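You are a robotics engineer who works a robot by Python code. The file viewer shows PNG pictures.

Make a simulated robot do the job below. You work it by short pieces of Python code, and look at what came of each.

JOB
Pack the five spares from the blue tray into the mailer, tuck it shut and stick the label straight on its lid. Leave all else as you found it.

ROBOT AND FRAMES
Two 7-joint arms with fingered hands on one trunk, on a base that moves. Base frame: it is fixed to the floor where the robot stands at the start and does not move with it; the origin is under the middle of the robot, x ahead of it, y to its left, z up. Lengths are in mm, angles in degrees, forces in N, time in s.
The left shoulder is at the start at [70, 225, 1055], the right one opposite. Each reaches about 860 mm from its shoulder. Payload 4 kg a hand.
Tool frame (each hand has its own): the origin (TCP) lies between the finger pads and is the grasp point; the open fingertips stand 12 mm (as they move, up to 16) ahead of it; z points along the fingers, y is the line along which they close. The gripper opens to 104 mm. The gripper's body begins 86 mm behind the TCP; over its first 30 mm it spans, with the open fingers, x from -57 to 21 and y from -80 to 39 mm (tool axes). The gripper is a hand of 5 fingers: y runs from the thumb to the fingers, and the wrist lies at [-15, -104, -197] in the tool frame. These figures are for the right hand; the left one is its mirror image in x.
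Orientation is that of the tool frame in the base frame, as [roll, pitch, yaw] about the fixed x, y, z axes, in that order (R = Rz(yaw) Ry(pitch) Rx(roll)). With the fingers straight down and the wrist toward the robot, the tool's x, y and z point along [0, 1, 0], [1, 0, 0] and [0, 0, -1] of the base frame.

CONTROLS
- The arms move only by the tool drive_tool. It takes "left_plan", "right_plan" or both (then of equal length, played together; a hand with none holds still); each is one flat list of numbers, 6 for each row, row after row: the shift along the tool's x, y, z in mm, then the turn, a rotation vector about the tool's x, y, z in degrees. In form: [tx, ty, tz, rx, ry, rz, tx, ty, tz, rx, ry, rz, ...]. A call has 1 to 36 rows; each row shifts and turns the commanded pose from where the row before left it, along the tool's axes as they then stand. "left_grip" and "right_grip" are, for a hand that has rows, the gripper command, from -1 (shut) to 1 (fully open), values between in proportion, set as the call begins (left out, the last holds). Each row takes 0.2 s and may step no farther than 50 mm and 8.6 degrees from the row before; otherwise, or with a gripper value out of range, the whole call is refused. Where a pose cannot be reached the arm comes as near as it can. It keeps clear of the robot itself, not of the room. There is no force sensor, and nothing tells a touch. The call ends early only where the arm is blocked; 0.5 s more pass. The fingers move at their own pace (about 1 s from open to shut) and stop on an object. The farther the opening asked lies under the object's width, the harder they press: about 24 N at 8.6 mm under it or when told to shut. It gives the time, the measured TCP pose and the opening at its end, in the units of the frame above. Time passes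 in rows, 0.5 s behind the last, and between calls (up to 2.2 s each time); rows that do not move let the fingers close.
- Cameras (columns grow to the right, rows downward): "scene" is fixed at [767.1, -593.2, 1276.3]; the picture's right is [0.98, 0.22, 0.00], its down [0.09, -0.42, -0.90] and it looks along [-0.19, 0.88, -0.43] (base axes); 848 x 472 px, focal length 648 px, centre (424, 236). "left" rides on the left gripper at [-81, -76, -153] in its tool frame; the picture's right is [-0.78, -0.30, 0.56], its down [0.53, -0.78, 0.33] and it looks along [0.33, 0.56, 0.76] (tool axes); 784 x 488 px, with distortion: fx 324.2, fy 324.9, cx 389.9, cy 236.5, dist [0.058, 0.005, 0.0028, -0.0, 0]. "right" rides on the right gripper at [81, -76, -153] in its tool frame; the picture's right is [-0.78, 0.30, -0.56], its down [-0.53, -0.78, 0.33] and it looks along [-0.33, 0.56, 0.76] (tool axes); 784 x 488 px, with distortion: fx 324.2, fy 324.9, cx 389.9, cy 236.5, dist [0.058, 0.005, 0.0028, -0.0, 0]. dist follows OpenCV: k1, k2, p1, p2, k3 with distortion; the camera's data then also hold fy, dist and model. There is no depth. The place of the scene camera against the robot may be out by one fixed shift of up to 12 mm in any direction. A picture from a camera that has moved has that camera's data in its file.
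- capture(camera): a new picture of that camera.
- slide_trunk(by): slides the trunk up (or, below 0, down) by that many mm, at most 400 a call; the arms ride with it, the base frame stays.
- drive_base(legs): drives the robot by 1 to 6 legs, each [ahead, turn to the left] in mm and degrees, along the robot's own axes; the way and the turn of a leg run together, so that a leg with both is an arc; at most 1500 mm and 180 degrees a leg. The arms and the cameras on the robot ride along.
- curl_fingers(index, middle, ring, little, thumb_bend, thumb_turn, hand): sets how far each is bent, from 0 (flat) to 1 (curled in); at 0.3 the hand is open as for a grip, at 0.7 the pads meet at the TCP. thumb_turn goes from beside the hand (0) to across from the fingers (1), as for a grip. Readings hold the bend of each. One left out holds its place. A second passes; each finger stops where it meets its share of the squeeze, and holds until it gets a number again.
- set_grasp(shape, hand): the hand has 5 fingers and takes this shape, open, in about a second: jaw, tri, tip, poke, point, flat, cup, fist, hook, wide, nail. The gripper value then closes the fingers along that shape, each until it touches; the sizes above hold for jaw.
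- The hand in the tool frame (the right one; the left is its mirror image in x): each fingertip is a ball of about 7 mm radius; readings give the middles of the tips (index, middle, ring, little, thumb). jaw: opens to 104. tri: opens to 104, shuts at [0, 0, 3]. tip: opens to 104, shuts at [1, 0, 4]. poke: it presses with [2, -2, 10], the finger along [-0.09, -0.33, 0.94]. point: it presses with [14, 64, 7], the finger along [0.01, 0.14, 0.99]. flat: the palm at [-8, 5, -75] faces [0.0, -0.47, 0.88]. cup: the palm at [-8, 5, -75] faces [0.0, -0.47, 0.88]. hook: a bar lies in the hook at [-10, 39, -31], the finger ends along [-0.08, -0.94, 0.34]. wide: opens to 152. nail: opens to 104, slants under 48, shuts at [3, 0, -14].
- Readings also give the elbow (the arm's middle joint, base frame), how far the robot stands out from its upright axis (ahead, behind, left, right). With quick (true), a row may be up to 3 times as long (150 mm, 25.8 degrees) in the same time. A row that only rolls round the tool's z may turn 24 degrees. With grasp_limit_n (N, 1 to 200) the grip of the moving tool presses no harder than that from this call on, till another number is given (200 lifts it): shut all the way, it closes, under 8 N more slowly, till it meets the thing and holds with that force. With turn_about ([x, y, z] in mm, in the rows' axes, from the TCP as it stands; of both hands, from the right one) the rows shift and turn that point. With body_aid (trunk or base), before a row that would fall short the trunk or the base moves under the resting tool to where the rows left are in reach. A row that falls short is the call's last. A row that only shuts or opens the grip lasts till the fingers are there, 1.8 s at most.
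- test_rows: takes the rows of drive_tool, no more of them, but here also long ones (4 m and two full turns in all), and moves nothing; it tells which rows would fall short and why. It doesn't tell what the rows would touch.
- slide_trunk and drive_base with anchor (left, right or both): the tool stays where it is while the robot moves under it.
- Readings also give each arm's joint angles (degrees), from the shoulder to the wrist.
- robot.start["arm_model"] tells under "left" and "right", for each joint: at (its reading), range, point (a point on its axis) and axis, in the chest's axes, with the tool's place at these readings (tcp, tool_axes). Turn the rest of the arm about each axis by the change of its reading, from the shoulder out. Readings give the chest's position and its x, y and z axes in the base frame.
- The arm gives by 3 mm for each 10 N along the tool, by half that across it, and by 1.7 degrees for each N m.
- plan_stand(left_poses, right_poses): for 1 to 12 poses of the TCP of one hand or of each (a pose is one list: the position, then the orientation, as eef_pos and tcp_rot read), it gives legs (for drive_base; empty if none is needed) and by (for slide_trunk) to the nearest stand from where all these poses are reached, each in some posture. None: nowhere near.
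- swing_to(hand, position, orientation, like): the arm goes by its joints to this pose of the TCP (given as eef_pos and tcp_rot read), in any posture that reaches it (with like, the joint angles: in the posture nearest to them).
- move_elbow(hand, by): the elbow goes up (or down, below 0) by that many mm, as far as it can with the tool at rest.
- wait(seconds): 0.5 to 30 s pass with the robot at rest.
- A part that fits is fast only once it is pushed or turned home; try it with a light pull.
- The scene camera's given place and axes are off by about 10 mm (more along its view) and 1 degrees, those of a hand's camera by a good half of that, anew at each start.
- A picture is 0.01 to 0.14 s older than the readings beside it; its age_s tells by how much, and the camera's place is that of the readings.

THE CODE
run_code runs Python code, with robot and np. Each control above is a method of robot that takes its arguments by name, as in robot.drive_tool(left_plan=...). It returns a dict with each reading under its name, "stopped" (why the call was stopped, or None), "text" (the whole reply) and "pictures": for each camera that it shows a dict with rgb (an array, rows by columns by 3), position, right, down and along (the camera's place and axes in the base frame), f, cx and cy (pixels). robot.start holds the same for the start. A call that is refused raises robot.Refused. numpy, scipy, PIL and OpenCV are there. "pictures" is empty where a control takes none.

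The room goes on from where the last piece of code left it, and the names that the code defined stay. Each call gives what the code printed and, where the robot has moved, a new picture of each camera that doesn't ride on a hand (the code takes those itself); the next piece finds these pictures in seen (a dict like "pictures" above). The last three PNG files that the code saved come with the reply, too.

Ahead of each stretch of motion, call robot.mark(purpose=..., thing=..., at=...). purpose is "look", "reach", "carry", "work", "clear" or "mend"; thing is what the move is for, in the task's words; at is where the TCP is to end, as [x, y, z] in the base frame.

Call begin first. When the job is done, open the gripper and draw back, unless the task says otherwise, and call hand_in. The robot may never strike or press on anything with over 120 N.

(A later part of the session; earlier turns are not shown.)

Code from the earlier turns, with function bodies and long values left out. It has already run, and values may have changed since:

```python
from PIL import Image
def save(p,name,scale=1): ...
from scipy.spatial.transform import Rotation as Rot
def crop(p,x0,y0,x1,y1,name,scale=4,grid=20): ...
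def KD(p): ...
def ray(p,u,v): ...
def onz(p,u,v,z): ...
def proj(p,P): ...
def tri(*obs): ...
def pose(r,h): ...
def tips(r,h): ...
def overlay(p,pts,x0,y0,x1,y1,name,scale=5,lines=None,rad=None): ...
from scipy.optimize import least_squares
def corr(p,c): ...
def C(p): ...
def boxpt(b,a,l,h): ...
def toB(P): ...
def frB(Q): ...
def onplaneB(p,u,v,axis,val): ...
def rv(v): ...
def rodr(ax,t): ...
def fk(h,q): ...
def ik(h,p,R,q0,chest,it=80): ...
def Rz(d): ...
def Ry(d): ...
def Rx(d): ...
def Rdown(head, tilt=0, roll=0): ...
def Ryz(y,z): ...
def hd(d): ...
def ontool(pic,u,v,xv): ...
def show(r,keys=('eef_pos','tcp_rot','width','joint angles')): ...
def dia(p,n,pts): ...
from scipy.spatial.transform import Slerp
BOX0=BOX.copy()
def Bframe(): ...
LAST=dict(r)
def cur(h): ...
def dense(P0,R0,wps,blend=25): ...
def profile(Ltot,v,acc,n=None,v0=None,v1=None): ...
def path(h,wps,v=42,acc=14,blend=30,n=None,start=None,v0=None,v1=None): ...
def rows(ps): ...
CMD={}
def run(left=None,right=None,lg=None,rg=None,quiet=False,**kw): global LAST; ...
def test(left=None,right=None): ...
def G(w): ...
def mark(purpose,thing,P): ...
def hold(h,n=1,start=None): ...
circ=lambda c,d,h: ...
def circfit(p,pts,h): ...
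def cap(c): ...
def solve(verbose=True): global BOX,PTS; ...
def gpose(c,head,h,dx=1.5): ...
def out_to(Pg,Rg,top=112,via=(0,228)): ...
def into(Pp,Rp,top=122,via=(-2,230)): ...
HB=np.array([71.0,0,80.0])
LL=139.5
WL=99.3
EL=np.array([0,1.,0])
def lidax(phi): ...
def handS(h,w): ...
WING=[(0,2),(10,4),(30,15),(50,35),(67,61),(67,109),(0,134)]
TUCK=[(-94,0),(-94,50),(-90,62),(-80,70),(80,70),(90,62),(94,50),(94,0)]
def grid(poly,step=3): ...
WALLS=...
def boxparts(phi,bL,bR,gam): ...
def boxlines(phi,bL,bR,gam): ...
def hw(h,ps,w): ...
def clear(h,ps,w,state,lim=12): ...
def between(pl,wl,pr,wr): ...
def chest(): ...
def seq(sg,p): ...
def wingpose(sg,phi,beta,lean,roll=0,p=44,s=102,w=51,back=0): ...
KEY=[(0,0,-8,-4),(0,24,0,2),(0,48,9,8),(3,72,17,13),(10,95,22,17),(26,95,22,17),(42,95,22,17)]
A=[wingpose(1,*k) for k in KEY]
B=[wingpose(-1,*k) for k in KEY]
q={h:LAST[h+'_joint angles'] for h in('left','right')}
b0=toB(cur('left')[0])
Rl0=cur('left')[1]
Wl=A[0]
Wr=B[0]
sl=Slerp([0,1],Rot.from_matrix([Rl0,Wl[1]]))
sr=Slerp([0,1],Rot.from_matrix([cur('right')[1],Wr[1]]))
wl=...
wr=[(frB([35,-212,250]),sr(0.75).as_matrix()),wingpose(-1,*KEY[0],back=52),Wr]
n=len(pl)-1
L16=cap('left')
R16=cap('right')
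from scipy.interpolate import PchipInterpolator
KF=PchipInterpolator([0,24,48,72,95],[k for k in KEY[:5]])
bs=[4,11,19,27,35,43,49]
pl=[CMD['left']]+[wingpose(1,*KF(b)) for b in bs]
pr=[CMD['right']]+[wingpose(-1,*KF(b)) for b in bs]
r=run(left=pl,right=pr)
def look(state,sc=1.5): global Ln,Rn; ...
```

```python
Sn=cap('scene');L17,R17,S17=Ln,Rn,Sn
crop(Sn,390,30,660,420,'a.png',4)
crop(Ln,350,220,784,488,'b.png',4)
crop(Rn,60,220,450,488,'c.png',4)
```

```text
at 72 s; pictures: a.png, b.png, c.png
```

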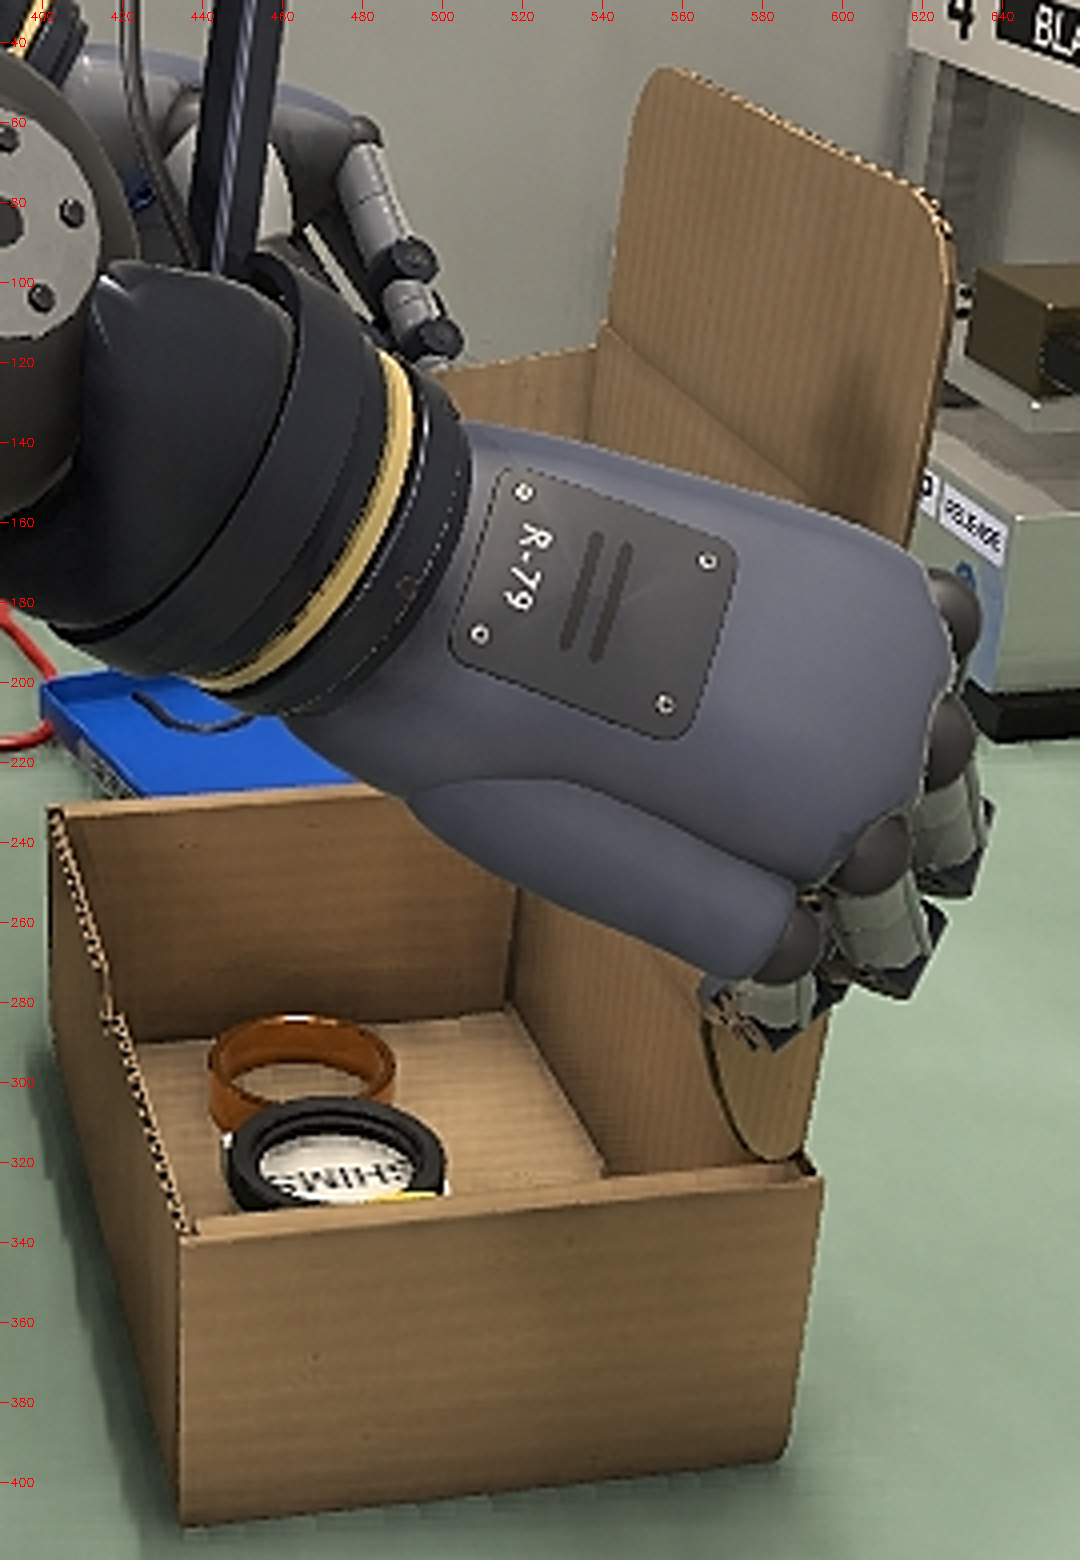

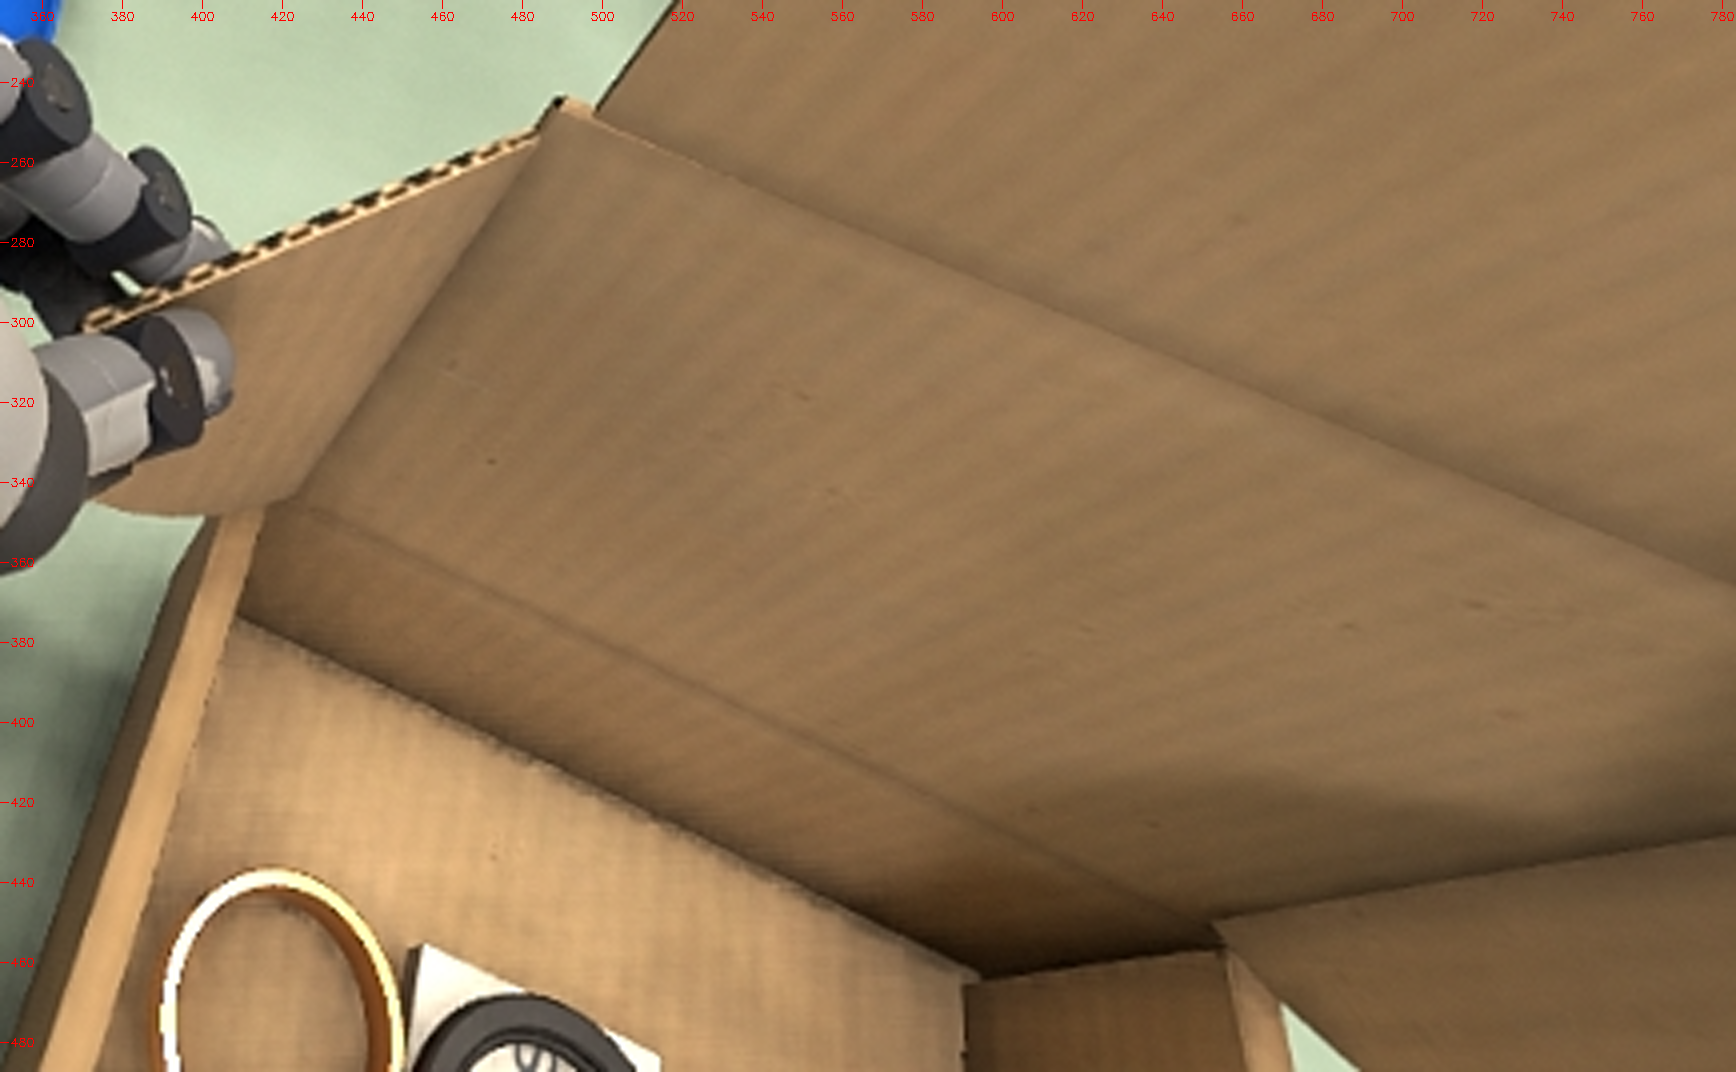

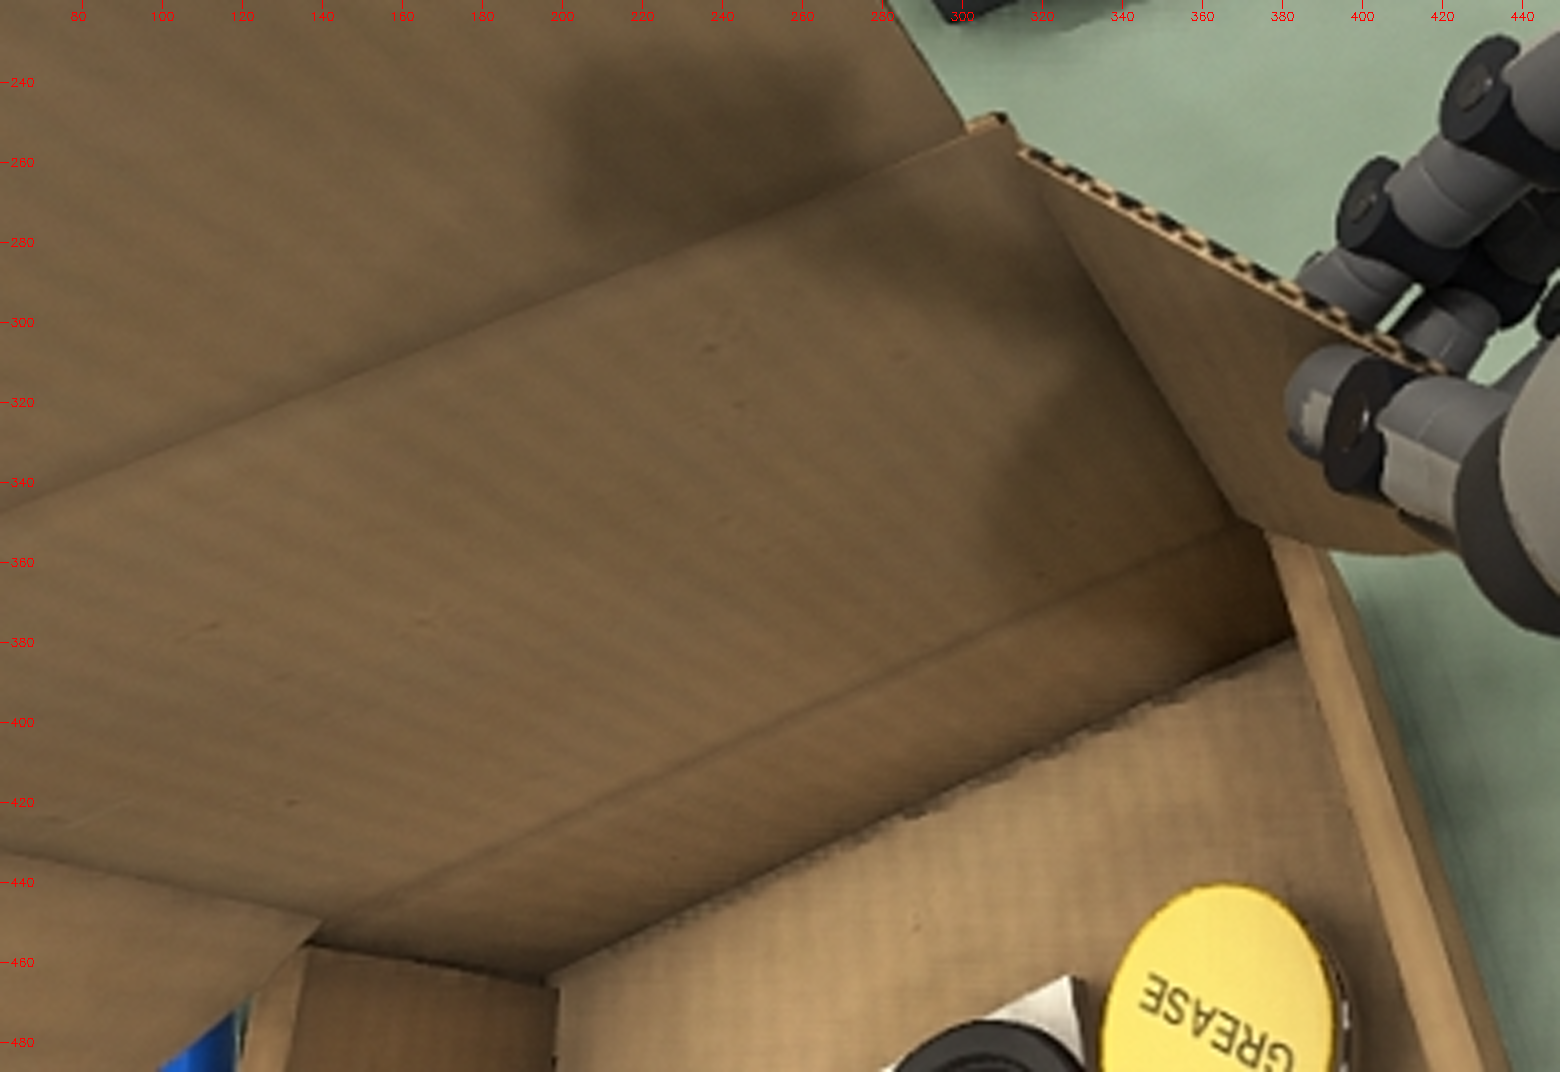

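```python
def boxfit_scene(p,obs):
    # obs: {(a,l,h):(u,v)} ; shift relative to the first scene picture
    ref={(-1,1,1):(409.7,229.8),(-1,1,0):(410.5,290),(-1,-1,1):(447,338.5),(-1,-1,0):(446.3,409.3),(1,-1,1):(606.3,323),(1,-1,0):(595.3,392.5)}
    pc=C(p)
    def f(x):
        r=[]
        for k,uv in obs.items():
            q0=np.array([k[0]*72.6,k[1]*109.5,k[2]*79.])
            r+=list(proj(pc,frB(Rz(x[2])@q0+[x[0],x[1],0]))[0]-proj(pc,frB(q0))[0]+ref[k]-uv)
        return r
    s=least_squares(f,[0,0,0]);return s.x,np.round(s.fun,1)
print(boxfit_scene(S17,{(-1,1,1):(401.2,230.7),(-1,1,0):(402,291),(-1,-1,1):(434.7,340.3),(-1,-1,0):(434.5,411.3),(1,-1,1):(595.3,324.5),(1,-1,0):(585,394.3)}))
for n,o in [('hingeL',[(L17,424,344),(R17,140,449.5)]),('hingeR',[(L17,652,449.5),(R17,368,348.5)]),('creaseL',[(L17,489.5,244),(S17,540,110)]),('spot',[(L17,472.3,334.7),(R17,132.5,420)]),('shimcorner',[(L17,455.5,455.5)])][:4]:
    X,e=tri(*[(C(p),u,v) for p,u,v in o]);print(n,toB(X),e)
print('creaseR',onplaneB(R17,310,248.5,1,-99.5),'creaseL',onplaneB(L17,489.5,244,1,99.5))
print('wingL tip',[onplaneB(L17,370.5,300,2,h) for h in(187,190,193)])
print('wingR top edge',[onplaneB(R17,421,312,2,h) for h in(187,190,193)])
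```

```text
(array([-10.6,  -0.7,  -0.1]), array([-0.3, -0. ,  0.1,  0. ,  0. , -0.1,  0.3, -0.2, -0. ,  0.3, -0.2,  0.1]))
hingeL [60.6 94.1 82. ] [0.8, 0.8]
hingeR [ 60.4 -98.6  80.1] [0.7, 0.7]
creaseL [ 69.9  95.6 217.4] [0.9, 0.9]
spot [ 63.5  67.7 125.2] [0.7, 0.7]
creaseR [ 73.8 -99.5 212.9] creaseL [ 56.8  99.5 229.4]
wingL tip [array([ 22.7, 146.2, 187. ]), array([ 21.1, 146. , 190. ]), array([ 19.5, 145.9, 193. ])]
wingR top edge [array([  21.2, -146.1,  187. ]), array([  19.8, -145.9,  190. ]), array([  18.3, -145.6,  193. ])]
at 72 s; pictures: none, as the robot has not moved
```

```python
OFF=np.array([-10.6,-0.7,0.])
HB=np.array([71.0,0,80.0])+OFF
WALLS0=WALLS.copy();WALLS=WALLS0+OFF
def boxlines(phi,bL,bR,gam):
    es,en=lidax(phi);ls=[]
    ls.append([HB+l*EL+s*es for l,s in[(-99,0),(-99,LL),(99,LL),(99,0),(-99,0)]])
    for sg,b in((1,bL),(-1,bR)):
        ew=np.cos(np.radians(b))*sg*EL+np.sin(np.radians(b))*en;ls.append([HB+sg*WL*EL+w*ew+s*es for w,s in WING])
    et=lidax(phi+gam)[0];ls.append([HB+LL*es+l*EL+d*et for l,d in TUCK])
    for h in(0,79): ls.append([np.array([a,l,h])+OFF for a,l in[(-72.3,-109.5),(-72.3,109.5),(72.8,109.5),(72.8,-109.5),(-72.3,-109.5)]])
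    return [frB(np.array(L,float)) for L in ls]
for h,sg in(('left',1),('right',-1)):
    for nm,(p,R) in(('meas',cur(h)),('cmd',CMD[h])):
        Q=toB(p+R@np.array([0,-2.7,3.5]))-HB-sg*WL*EL;es,en=lidax(-4.3)
        print(h,nm,'s',round(Q@es,1),'w',round(np.hypot(Q@en,Q[1]),1),'beta',round(np.degrees(np.arctan2(Q@en,sg*Q[1])),1))
overlay(C(L17),None,0,0,784,488,'a.png',2,lines=boxlines(-4.3,45,45,0));overlay(C(R17),None,0,0,784,488,'b.png',2,lines=boxlines(-4.3,45,45,0));
```

```text
left meas s 100.4 w 50.9 beta 47.0
left cmd s 99.5 w 49.8 beta 49.1
right meas s 102.3 w 53.2 beta 49.3
right cmd s 99.5 w 48.9 beta 50.4
at 72 s; pictures: a.png, b.png
```

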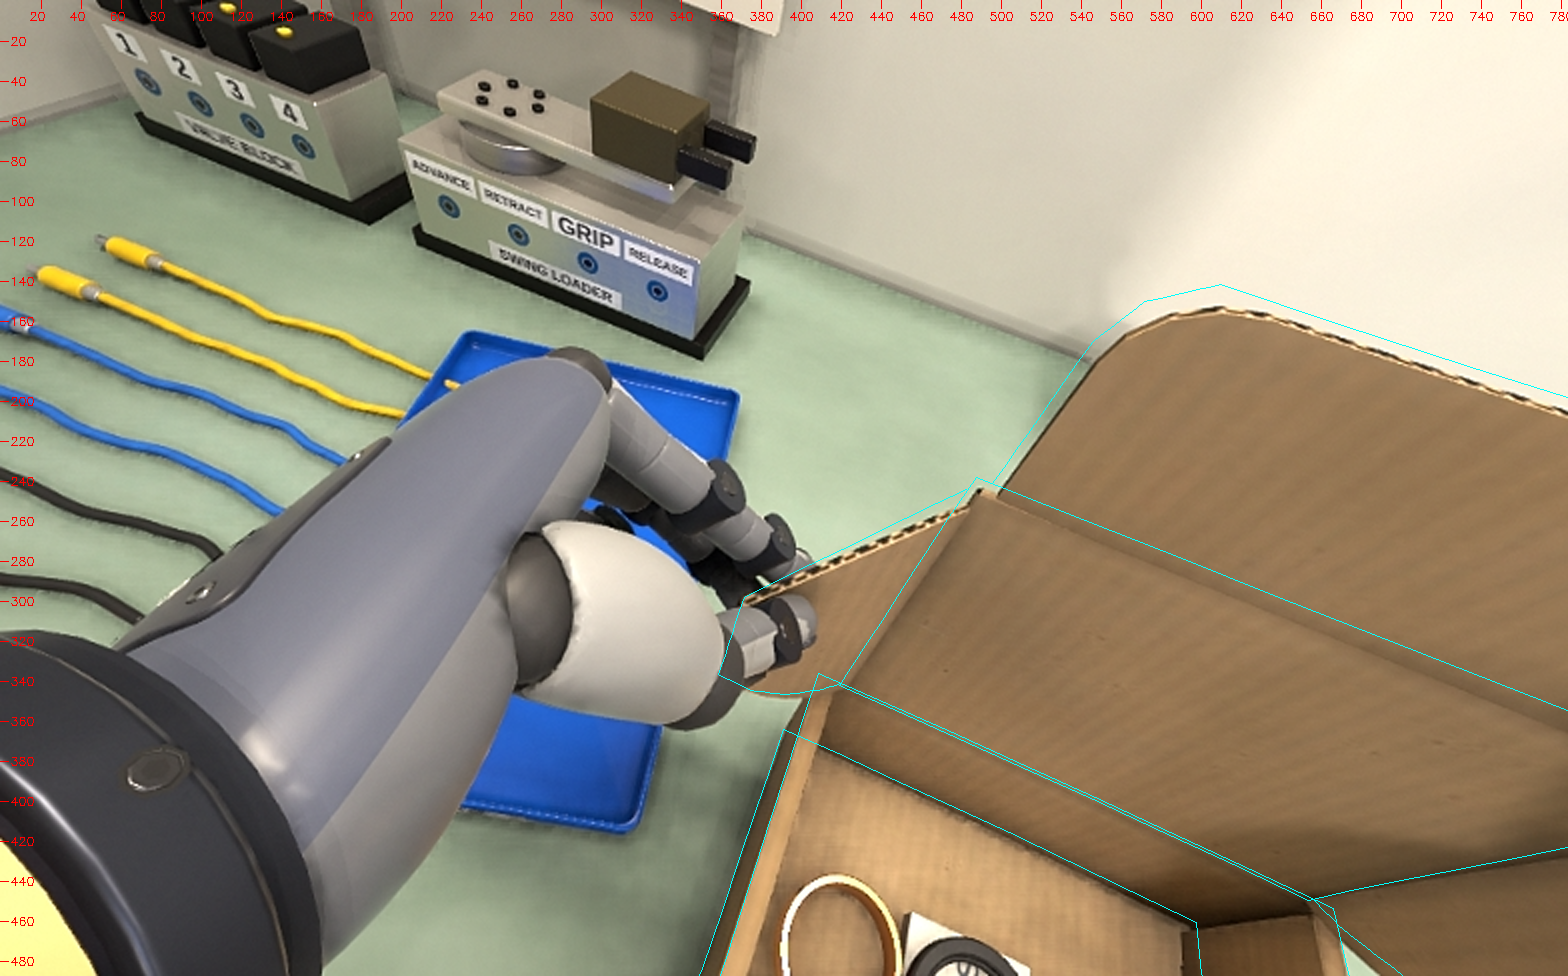

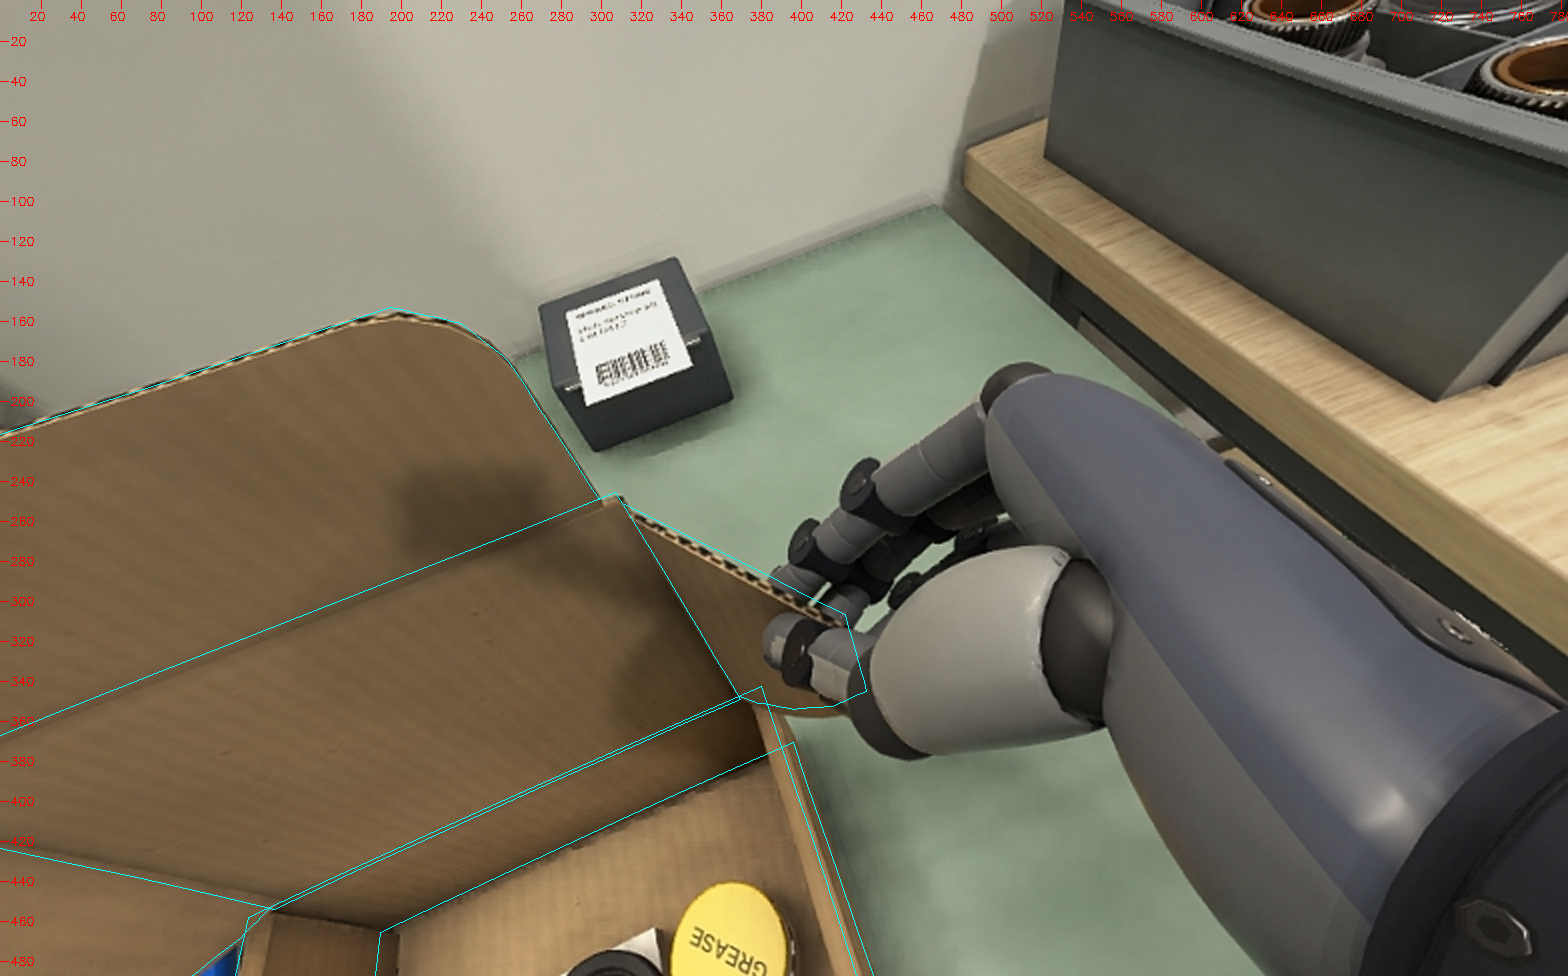

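```python
def wingpose2(sg,phi,beta,lean,roll,s=101,w=51.5,back=0,p=44):
    P,R=wingpose(sg,phi,beta,lean,roll,p=p,s=s,w=w,back=back);return P+R[:,1]*2.7,R
K2=PchipInterpolator([49,72,96],[(-4.3,49,9.3,8.3),(0,72,16,13),(8,96,22,17)])
def blendstart(h,poses,first,k=3):
    P0,R0_=CMD[h];dP=P0-first[0];dR=Rot.from_matrix(R0_@first[1].T).as_rotvec();out=[CMD[h]]
    for i,(P,R) in enumerate(poses):
        f=max(0,1-(i+1)/k);out.append((P+dP*f,rv(dR*f)@R))
    return out
bs=[53,60,68,76,83,89,94,96]
pl=blendstart('left',[wingpose2(1,*K2(b)) for b in bs],wingpose2(1,*K2(49)));pr=blendstart('right',[wingpose2(-1,*K2(b)) for b in bs],wingpose2(-1,*K2(49)))
print(np.array(rows(pl)).reshape(-1,6));t=test(left=pl,right=pr);print(t['text'],between(pl[-1],3,pr[-1],3))
if 'fall short' not in t['text']:
    mark('work','fold the side wings of the mailer lid in',pl[-1][0])
    r=run(left=pl,right=pr);print(r['left_fingertips'],r['right_fingertips'])
    look((8,96,96,0))
```

```text
[[-0.  -4.4 -0.5 -1.2  0.3 -2.4]
 [ 0.3 -7.9  0.  -3.  -0.3 -3.4]
 [ 0.9 -9.1  0.4 -3.8 -0.8 -3.7]
 [ 1.6 -9.1  1.3 -4.6 -2.2 -2.9]
 [ 2.1 -8.1  1.  -4.2 -2.4 -2.5]
 [ 2.4 -6.9  0.7 -3.7 -2.4 -2.1]
 [ 2.3 -5.6  0.5 -3.1 -2.3 -1.8]
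 [ 1.  -2.2  0.1 -1.3 -1.  -0.7]]
every row is in reach
left fingertips at the last pose, as now bent (base frame): [[664.0, 92.0, 1039.0], [653.0, 92.0, 1025.0], [641.0, 87.0, 1014.0], [623.0, 89.0, 1007.0], [659.0, 79.0, 1035.0]]
right fingertips at the last pose, as now bent (base frame): [[739.0, -91.0, 1040.0], [732.0, -96.0, 1026.0], [721.0, -105.0, 1014.0], [709.0, -117.0, 1008.0], [727.0, -83.0, 1036.0]] ('wrist', 'wrist', 43)
left rows 8 t 74.5 B [ -6.4  99.8 176.5] err [-0.3  3.   1.6] rot err [-0.3  0.  -0.2] w 0.0 q [  30.   11.  -63.  124.  -36. -114.  131.] stopped None
right rows 8 t 74.5 B [  -9.4 -100.6  177.3] err [-3.3 -2.4  2.4] rot err [-0.3  0.1  0.2] w 0.1 q [ 11.  21. -38. 137. -33. -97. 118.] stopped None
[[-6.7, 4.7, 5.4], [11.4, 4.0, 3.3], [27.4, -1.1, -1.0], [43.6, 2.2, -11.5], [-1.5, -9.1, 2.5]] [[6.3, 6.2, 4.2], [-10.6, 1.9, 3.7], [-27.6, 2.0, -0.5], [-41.9, 2.3, -12.3], [2.1, -10.7, 2.5]]
at 75 s; pictures: scene, a.png, b.png
```

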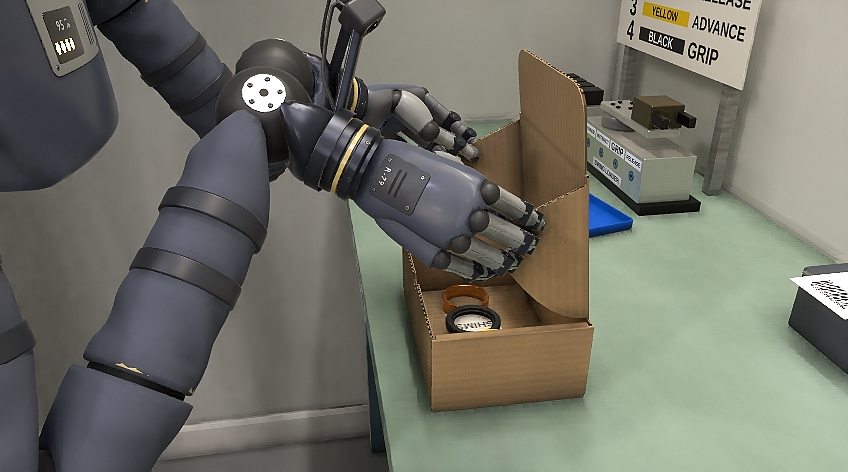

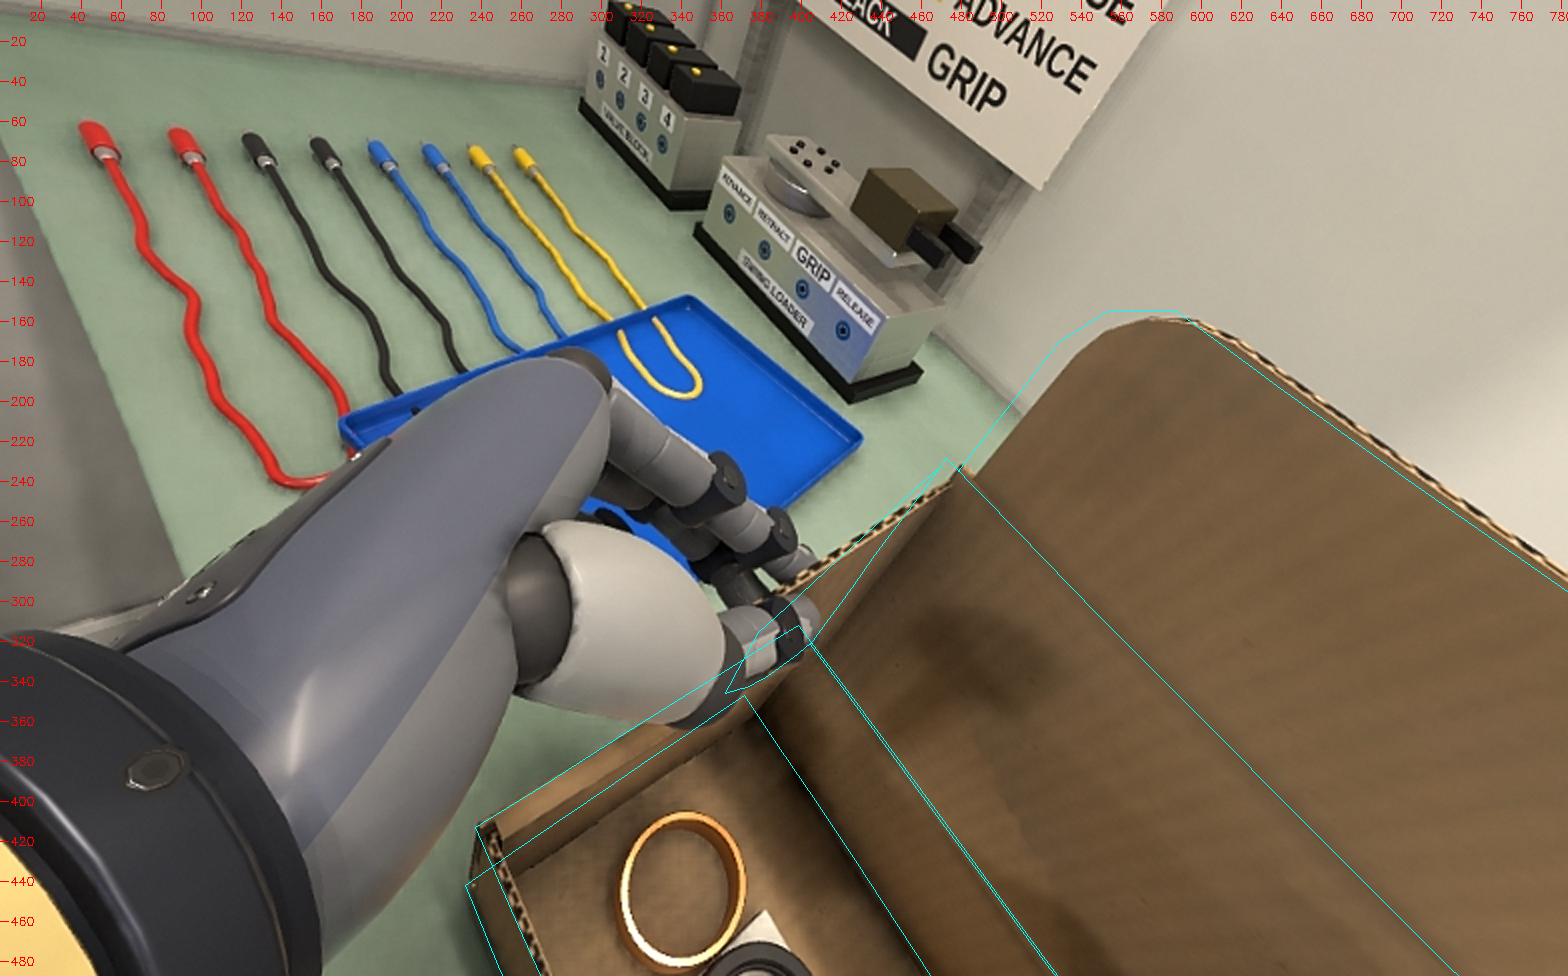

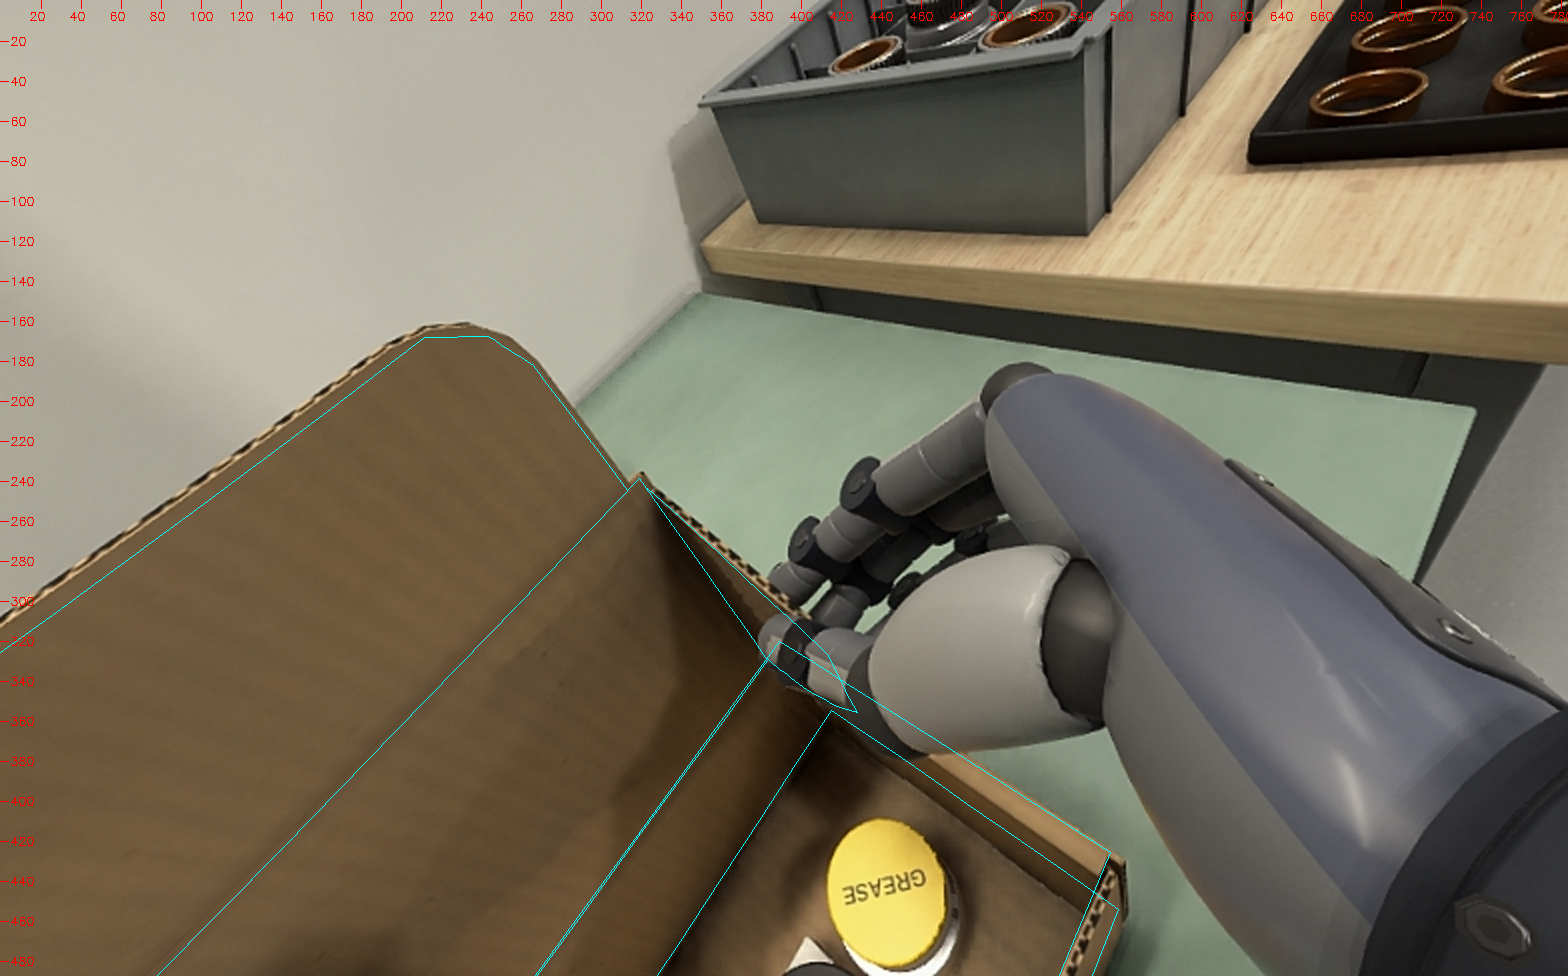

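```python
L18,R18,S18=Ln,Rn,cap('scene')
crop(S18,390,150,620,420,'a.png',5)
a=overlay(L18,None,340,215,510,365,'b.png',6);b=overlay(R18,None,300,215,470,365,'b.png',6);Image.fromarray(np.concatenate([a,b],1)).save('d.png')
print('done')
```

```text
done
at 75 s; pictures: a.png, b.png
```

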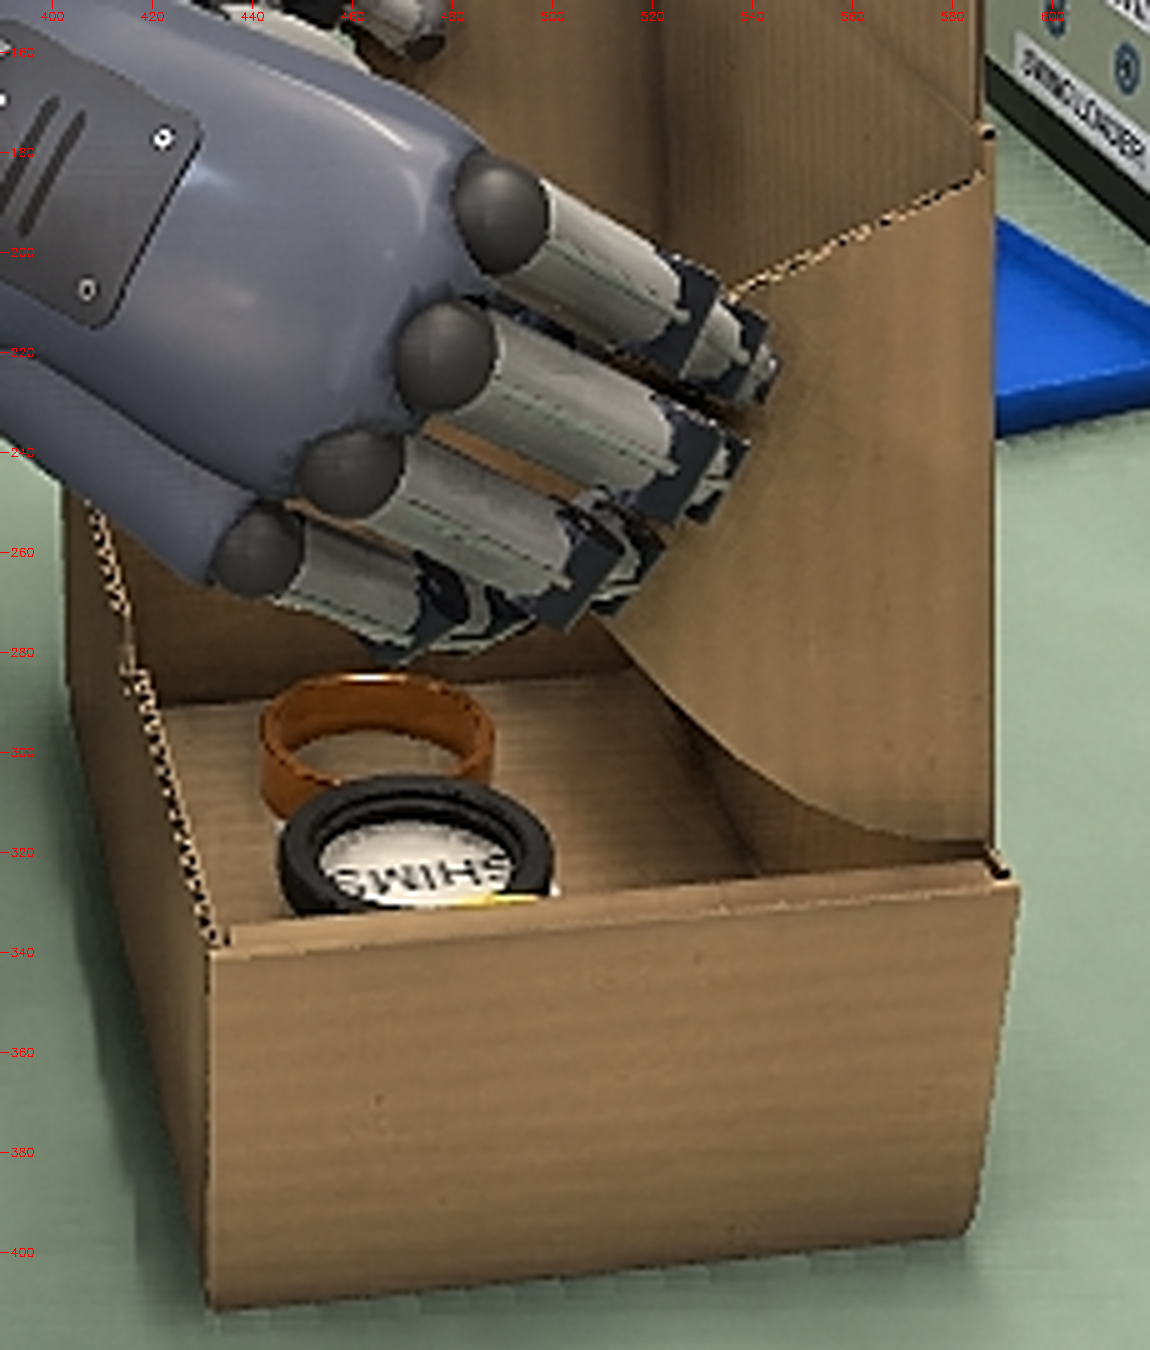

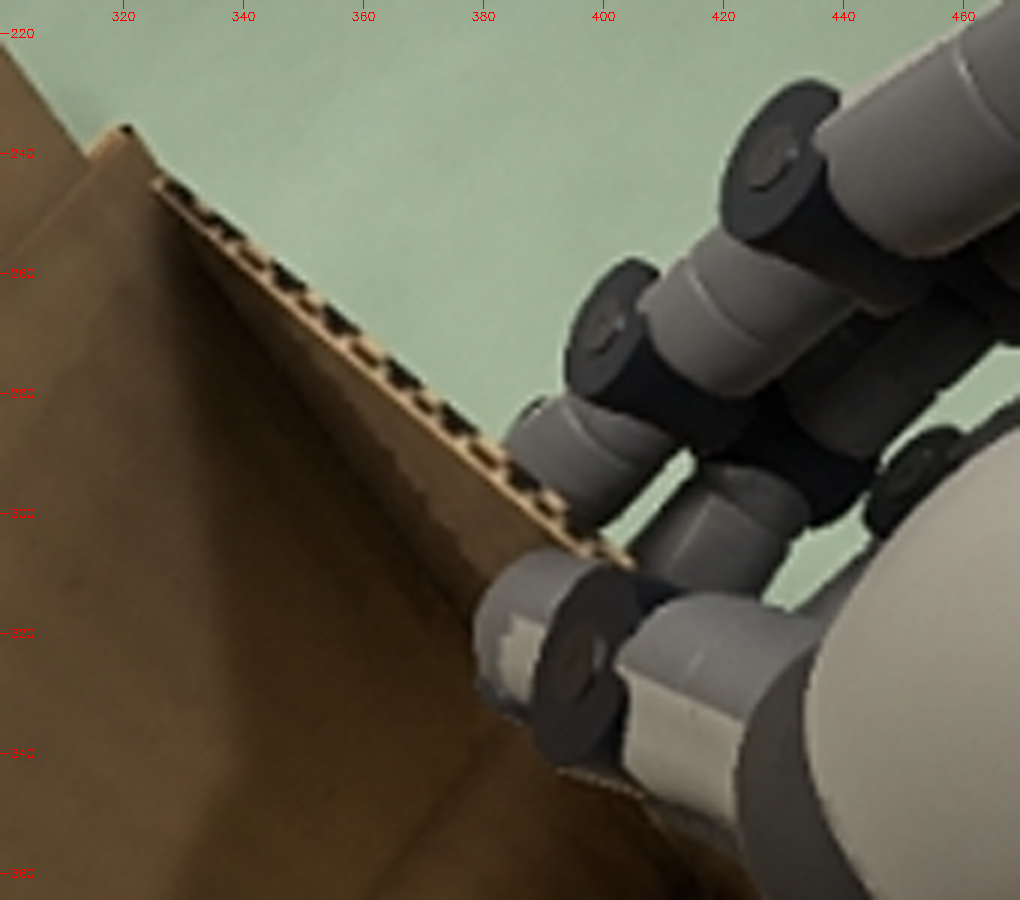

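```python
x,res=boxfit_scene(S18,{(-1,1,0):(403,292),(-1,-1,1):(431.3,340),(-1,-1,0):(431.2,411.7),(1,-1,1):(593.3,326),(1,-1,0):(583.3,396.2)});print(x,res)
print('crease R',toB(tri((C(S18),587,176),(C(R18),320.3,236))[0]))
def wingang(p,sg,uv0,uv1,phi):
    # fit lateral offset and fold angle so that the model's top edge lies on the seen line
    es,en=lidax(phi);a,b=np.array(uv0,float),np.array(uv1,float);nn=np.array([-(b-a)[1],(b-a)[0]]);nn/=np.linalg.norm(nn)
    def f(x):
        ew=np.cos(np.radians(x[1]))*sg*EL+np.sin(np.radians(x[1]))*en
        uv=proj(C(p),frB(np.array([HB+(sg*WL+x[0])*EL+w*ew+s*es for w,s in[(0,134),(55,113.5)]])));return (uv-a)@nn
    return least_squares(f,[0,90]).x
print('right',wingang(R18,-1,(326.5,244.5),(403,307.5),8))
crop(L18,340,215,510,365,'a.png',6)
```

```text
[-11.7  -1.9  -1.1] [-0.3 -1.1  0.2  0.5  0.5 -0.3 -0.1  0.5 -0.4  0.2]
crease R [  42.1 -101.5  217.8]
right [-0.8 92.9]
at 75 s; pictures: a.png
```

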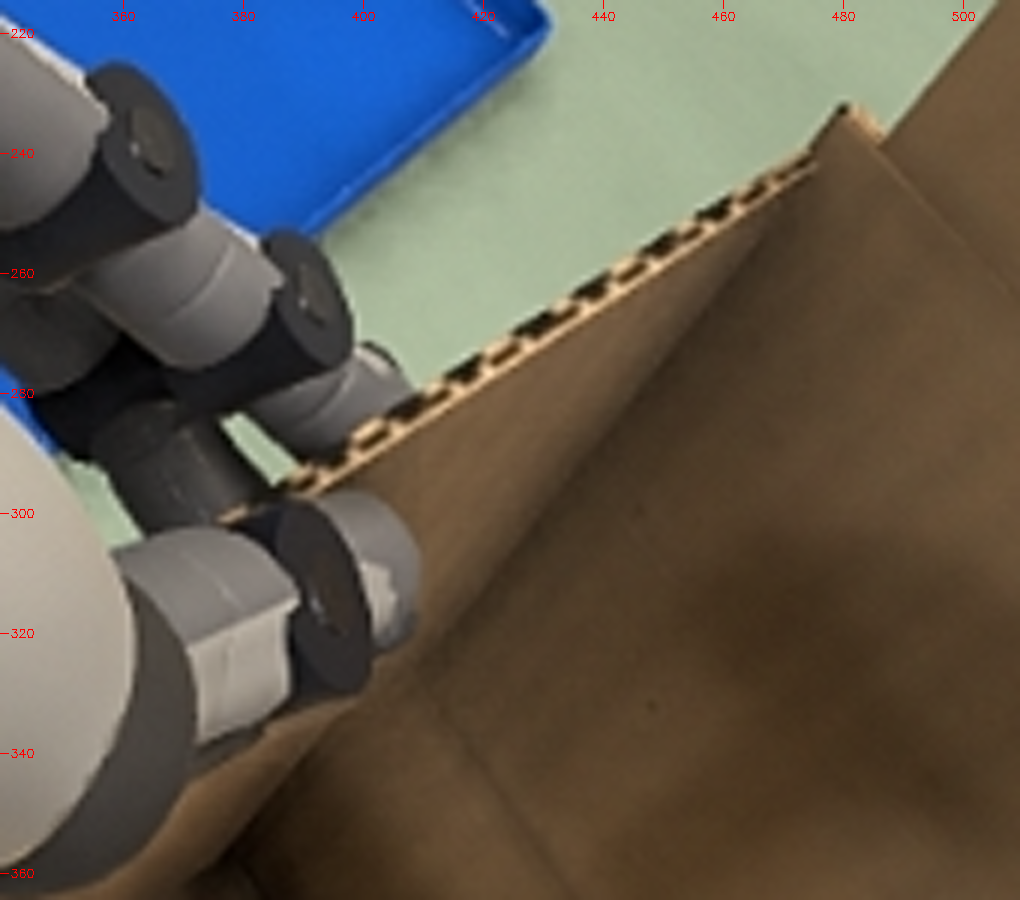

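```python
BOXO=BOX0.copy()
def set_box(x):
    global BOX0
    BOX0=BOXO.copy();c=frB([x[0],x[1],0]);BOX0[:2]=c[:2];BOX0[3]=BOXO[3]+np.radians(x[2])
def boxfit_scene(p,obs):
    global BOX0
    keep=BOX0.copy();BOX0=BOXO.copy()
    ref={(-1,1,1):(409.7,229.8),(-1,1,0):(410.5,290),(-1,-1,1):(447,338.5),(-1,-1,0):(446.3,409.3),(1,-1,1):(606.3,323),(1,-1,0):(595.3,392.5),(1,1,1):(529.5,222)}
    pc=C(p)
    def f(x):
        r=[]
        for k,uv in obs.items():
            q0=np.array([k[0]*72.6,k[1]*109.5,k[2]*79.])
            r+=list(proj(pc,frB(Rz(x[2])@q0+[x[0],x[1],0]))[0]-proj(pc,frB(q0))[0]+ref[k]-uv)
        return r
    s=least_squares(f,[0,0,0]);BOX0=keep;return s.x,np.round(s.fun,1)
OFF=np.zeros(3);HB=np.array([71.0,0,80.0]);WALLS=WALLS0
set_box([-11.7,-1.9,-1.1])
print('left',wingang(L18,1,(474,241.5),(385,297),8),'right',wingang(R18,-1,(326.5,244.5),(403,307.5),8))
for h,sg in(('left',1),('right',-1)):
    for nm,(p,R) in(('meas',cur(h)),('cmd',CMD[h])):
        Q=toB(p+R@np.array([0,-2.7,3.5]))-HB-sg*WL*EL;es,en=lidax(7.7)
        print(h,nm,'s',round(Q@es,1),'w',round(np.hypot(Q@en,Q[1]),1),'beta',round(np.degrees(np.arctan2(Q@en,sg*Q[1])),1))
overlay(C(L18),None,200,100,784,488,'a.png',2,lines=boxlines(7.7,90,92,0));overlay(C(R18),None,0,100,600,488,'b.png',2,lines=boxlines(7.7,90,92,0));
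```

```text
left [-3.6 86.2] right [ 1.9 91.8]
left meas s 102.5 w 52.5 beta 91.1
left cmd s 100.8 w 52.6 beta 94.4
right meas s 103.2 w 51.9 beta 94.7
right cmd s 100.3 w 49.4 beta 97.8
at 75 s; pictures: a.png, b.png
```

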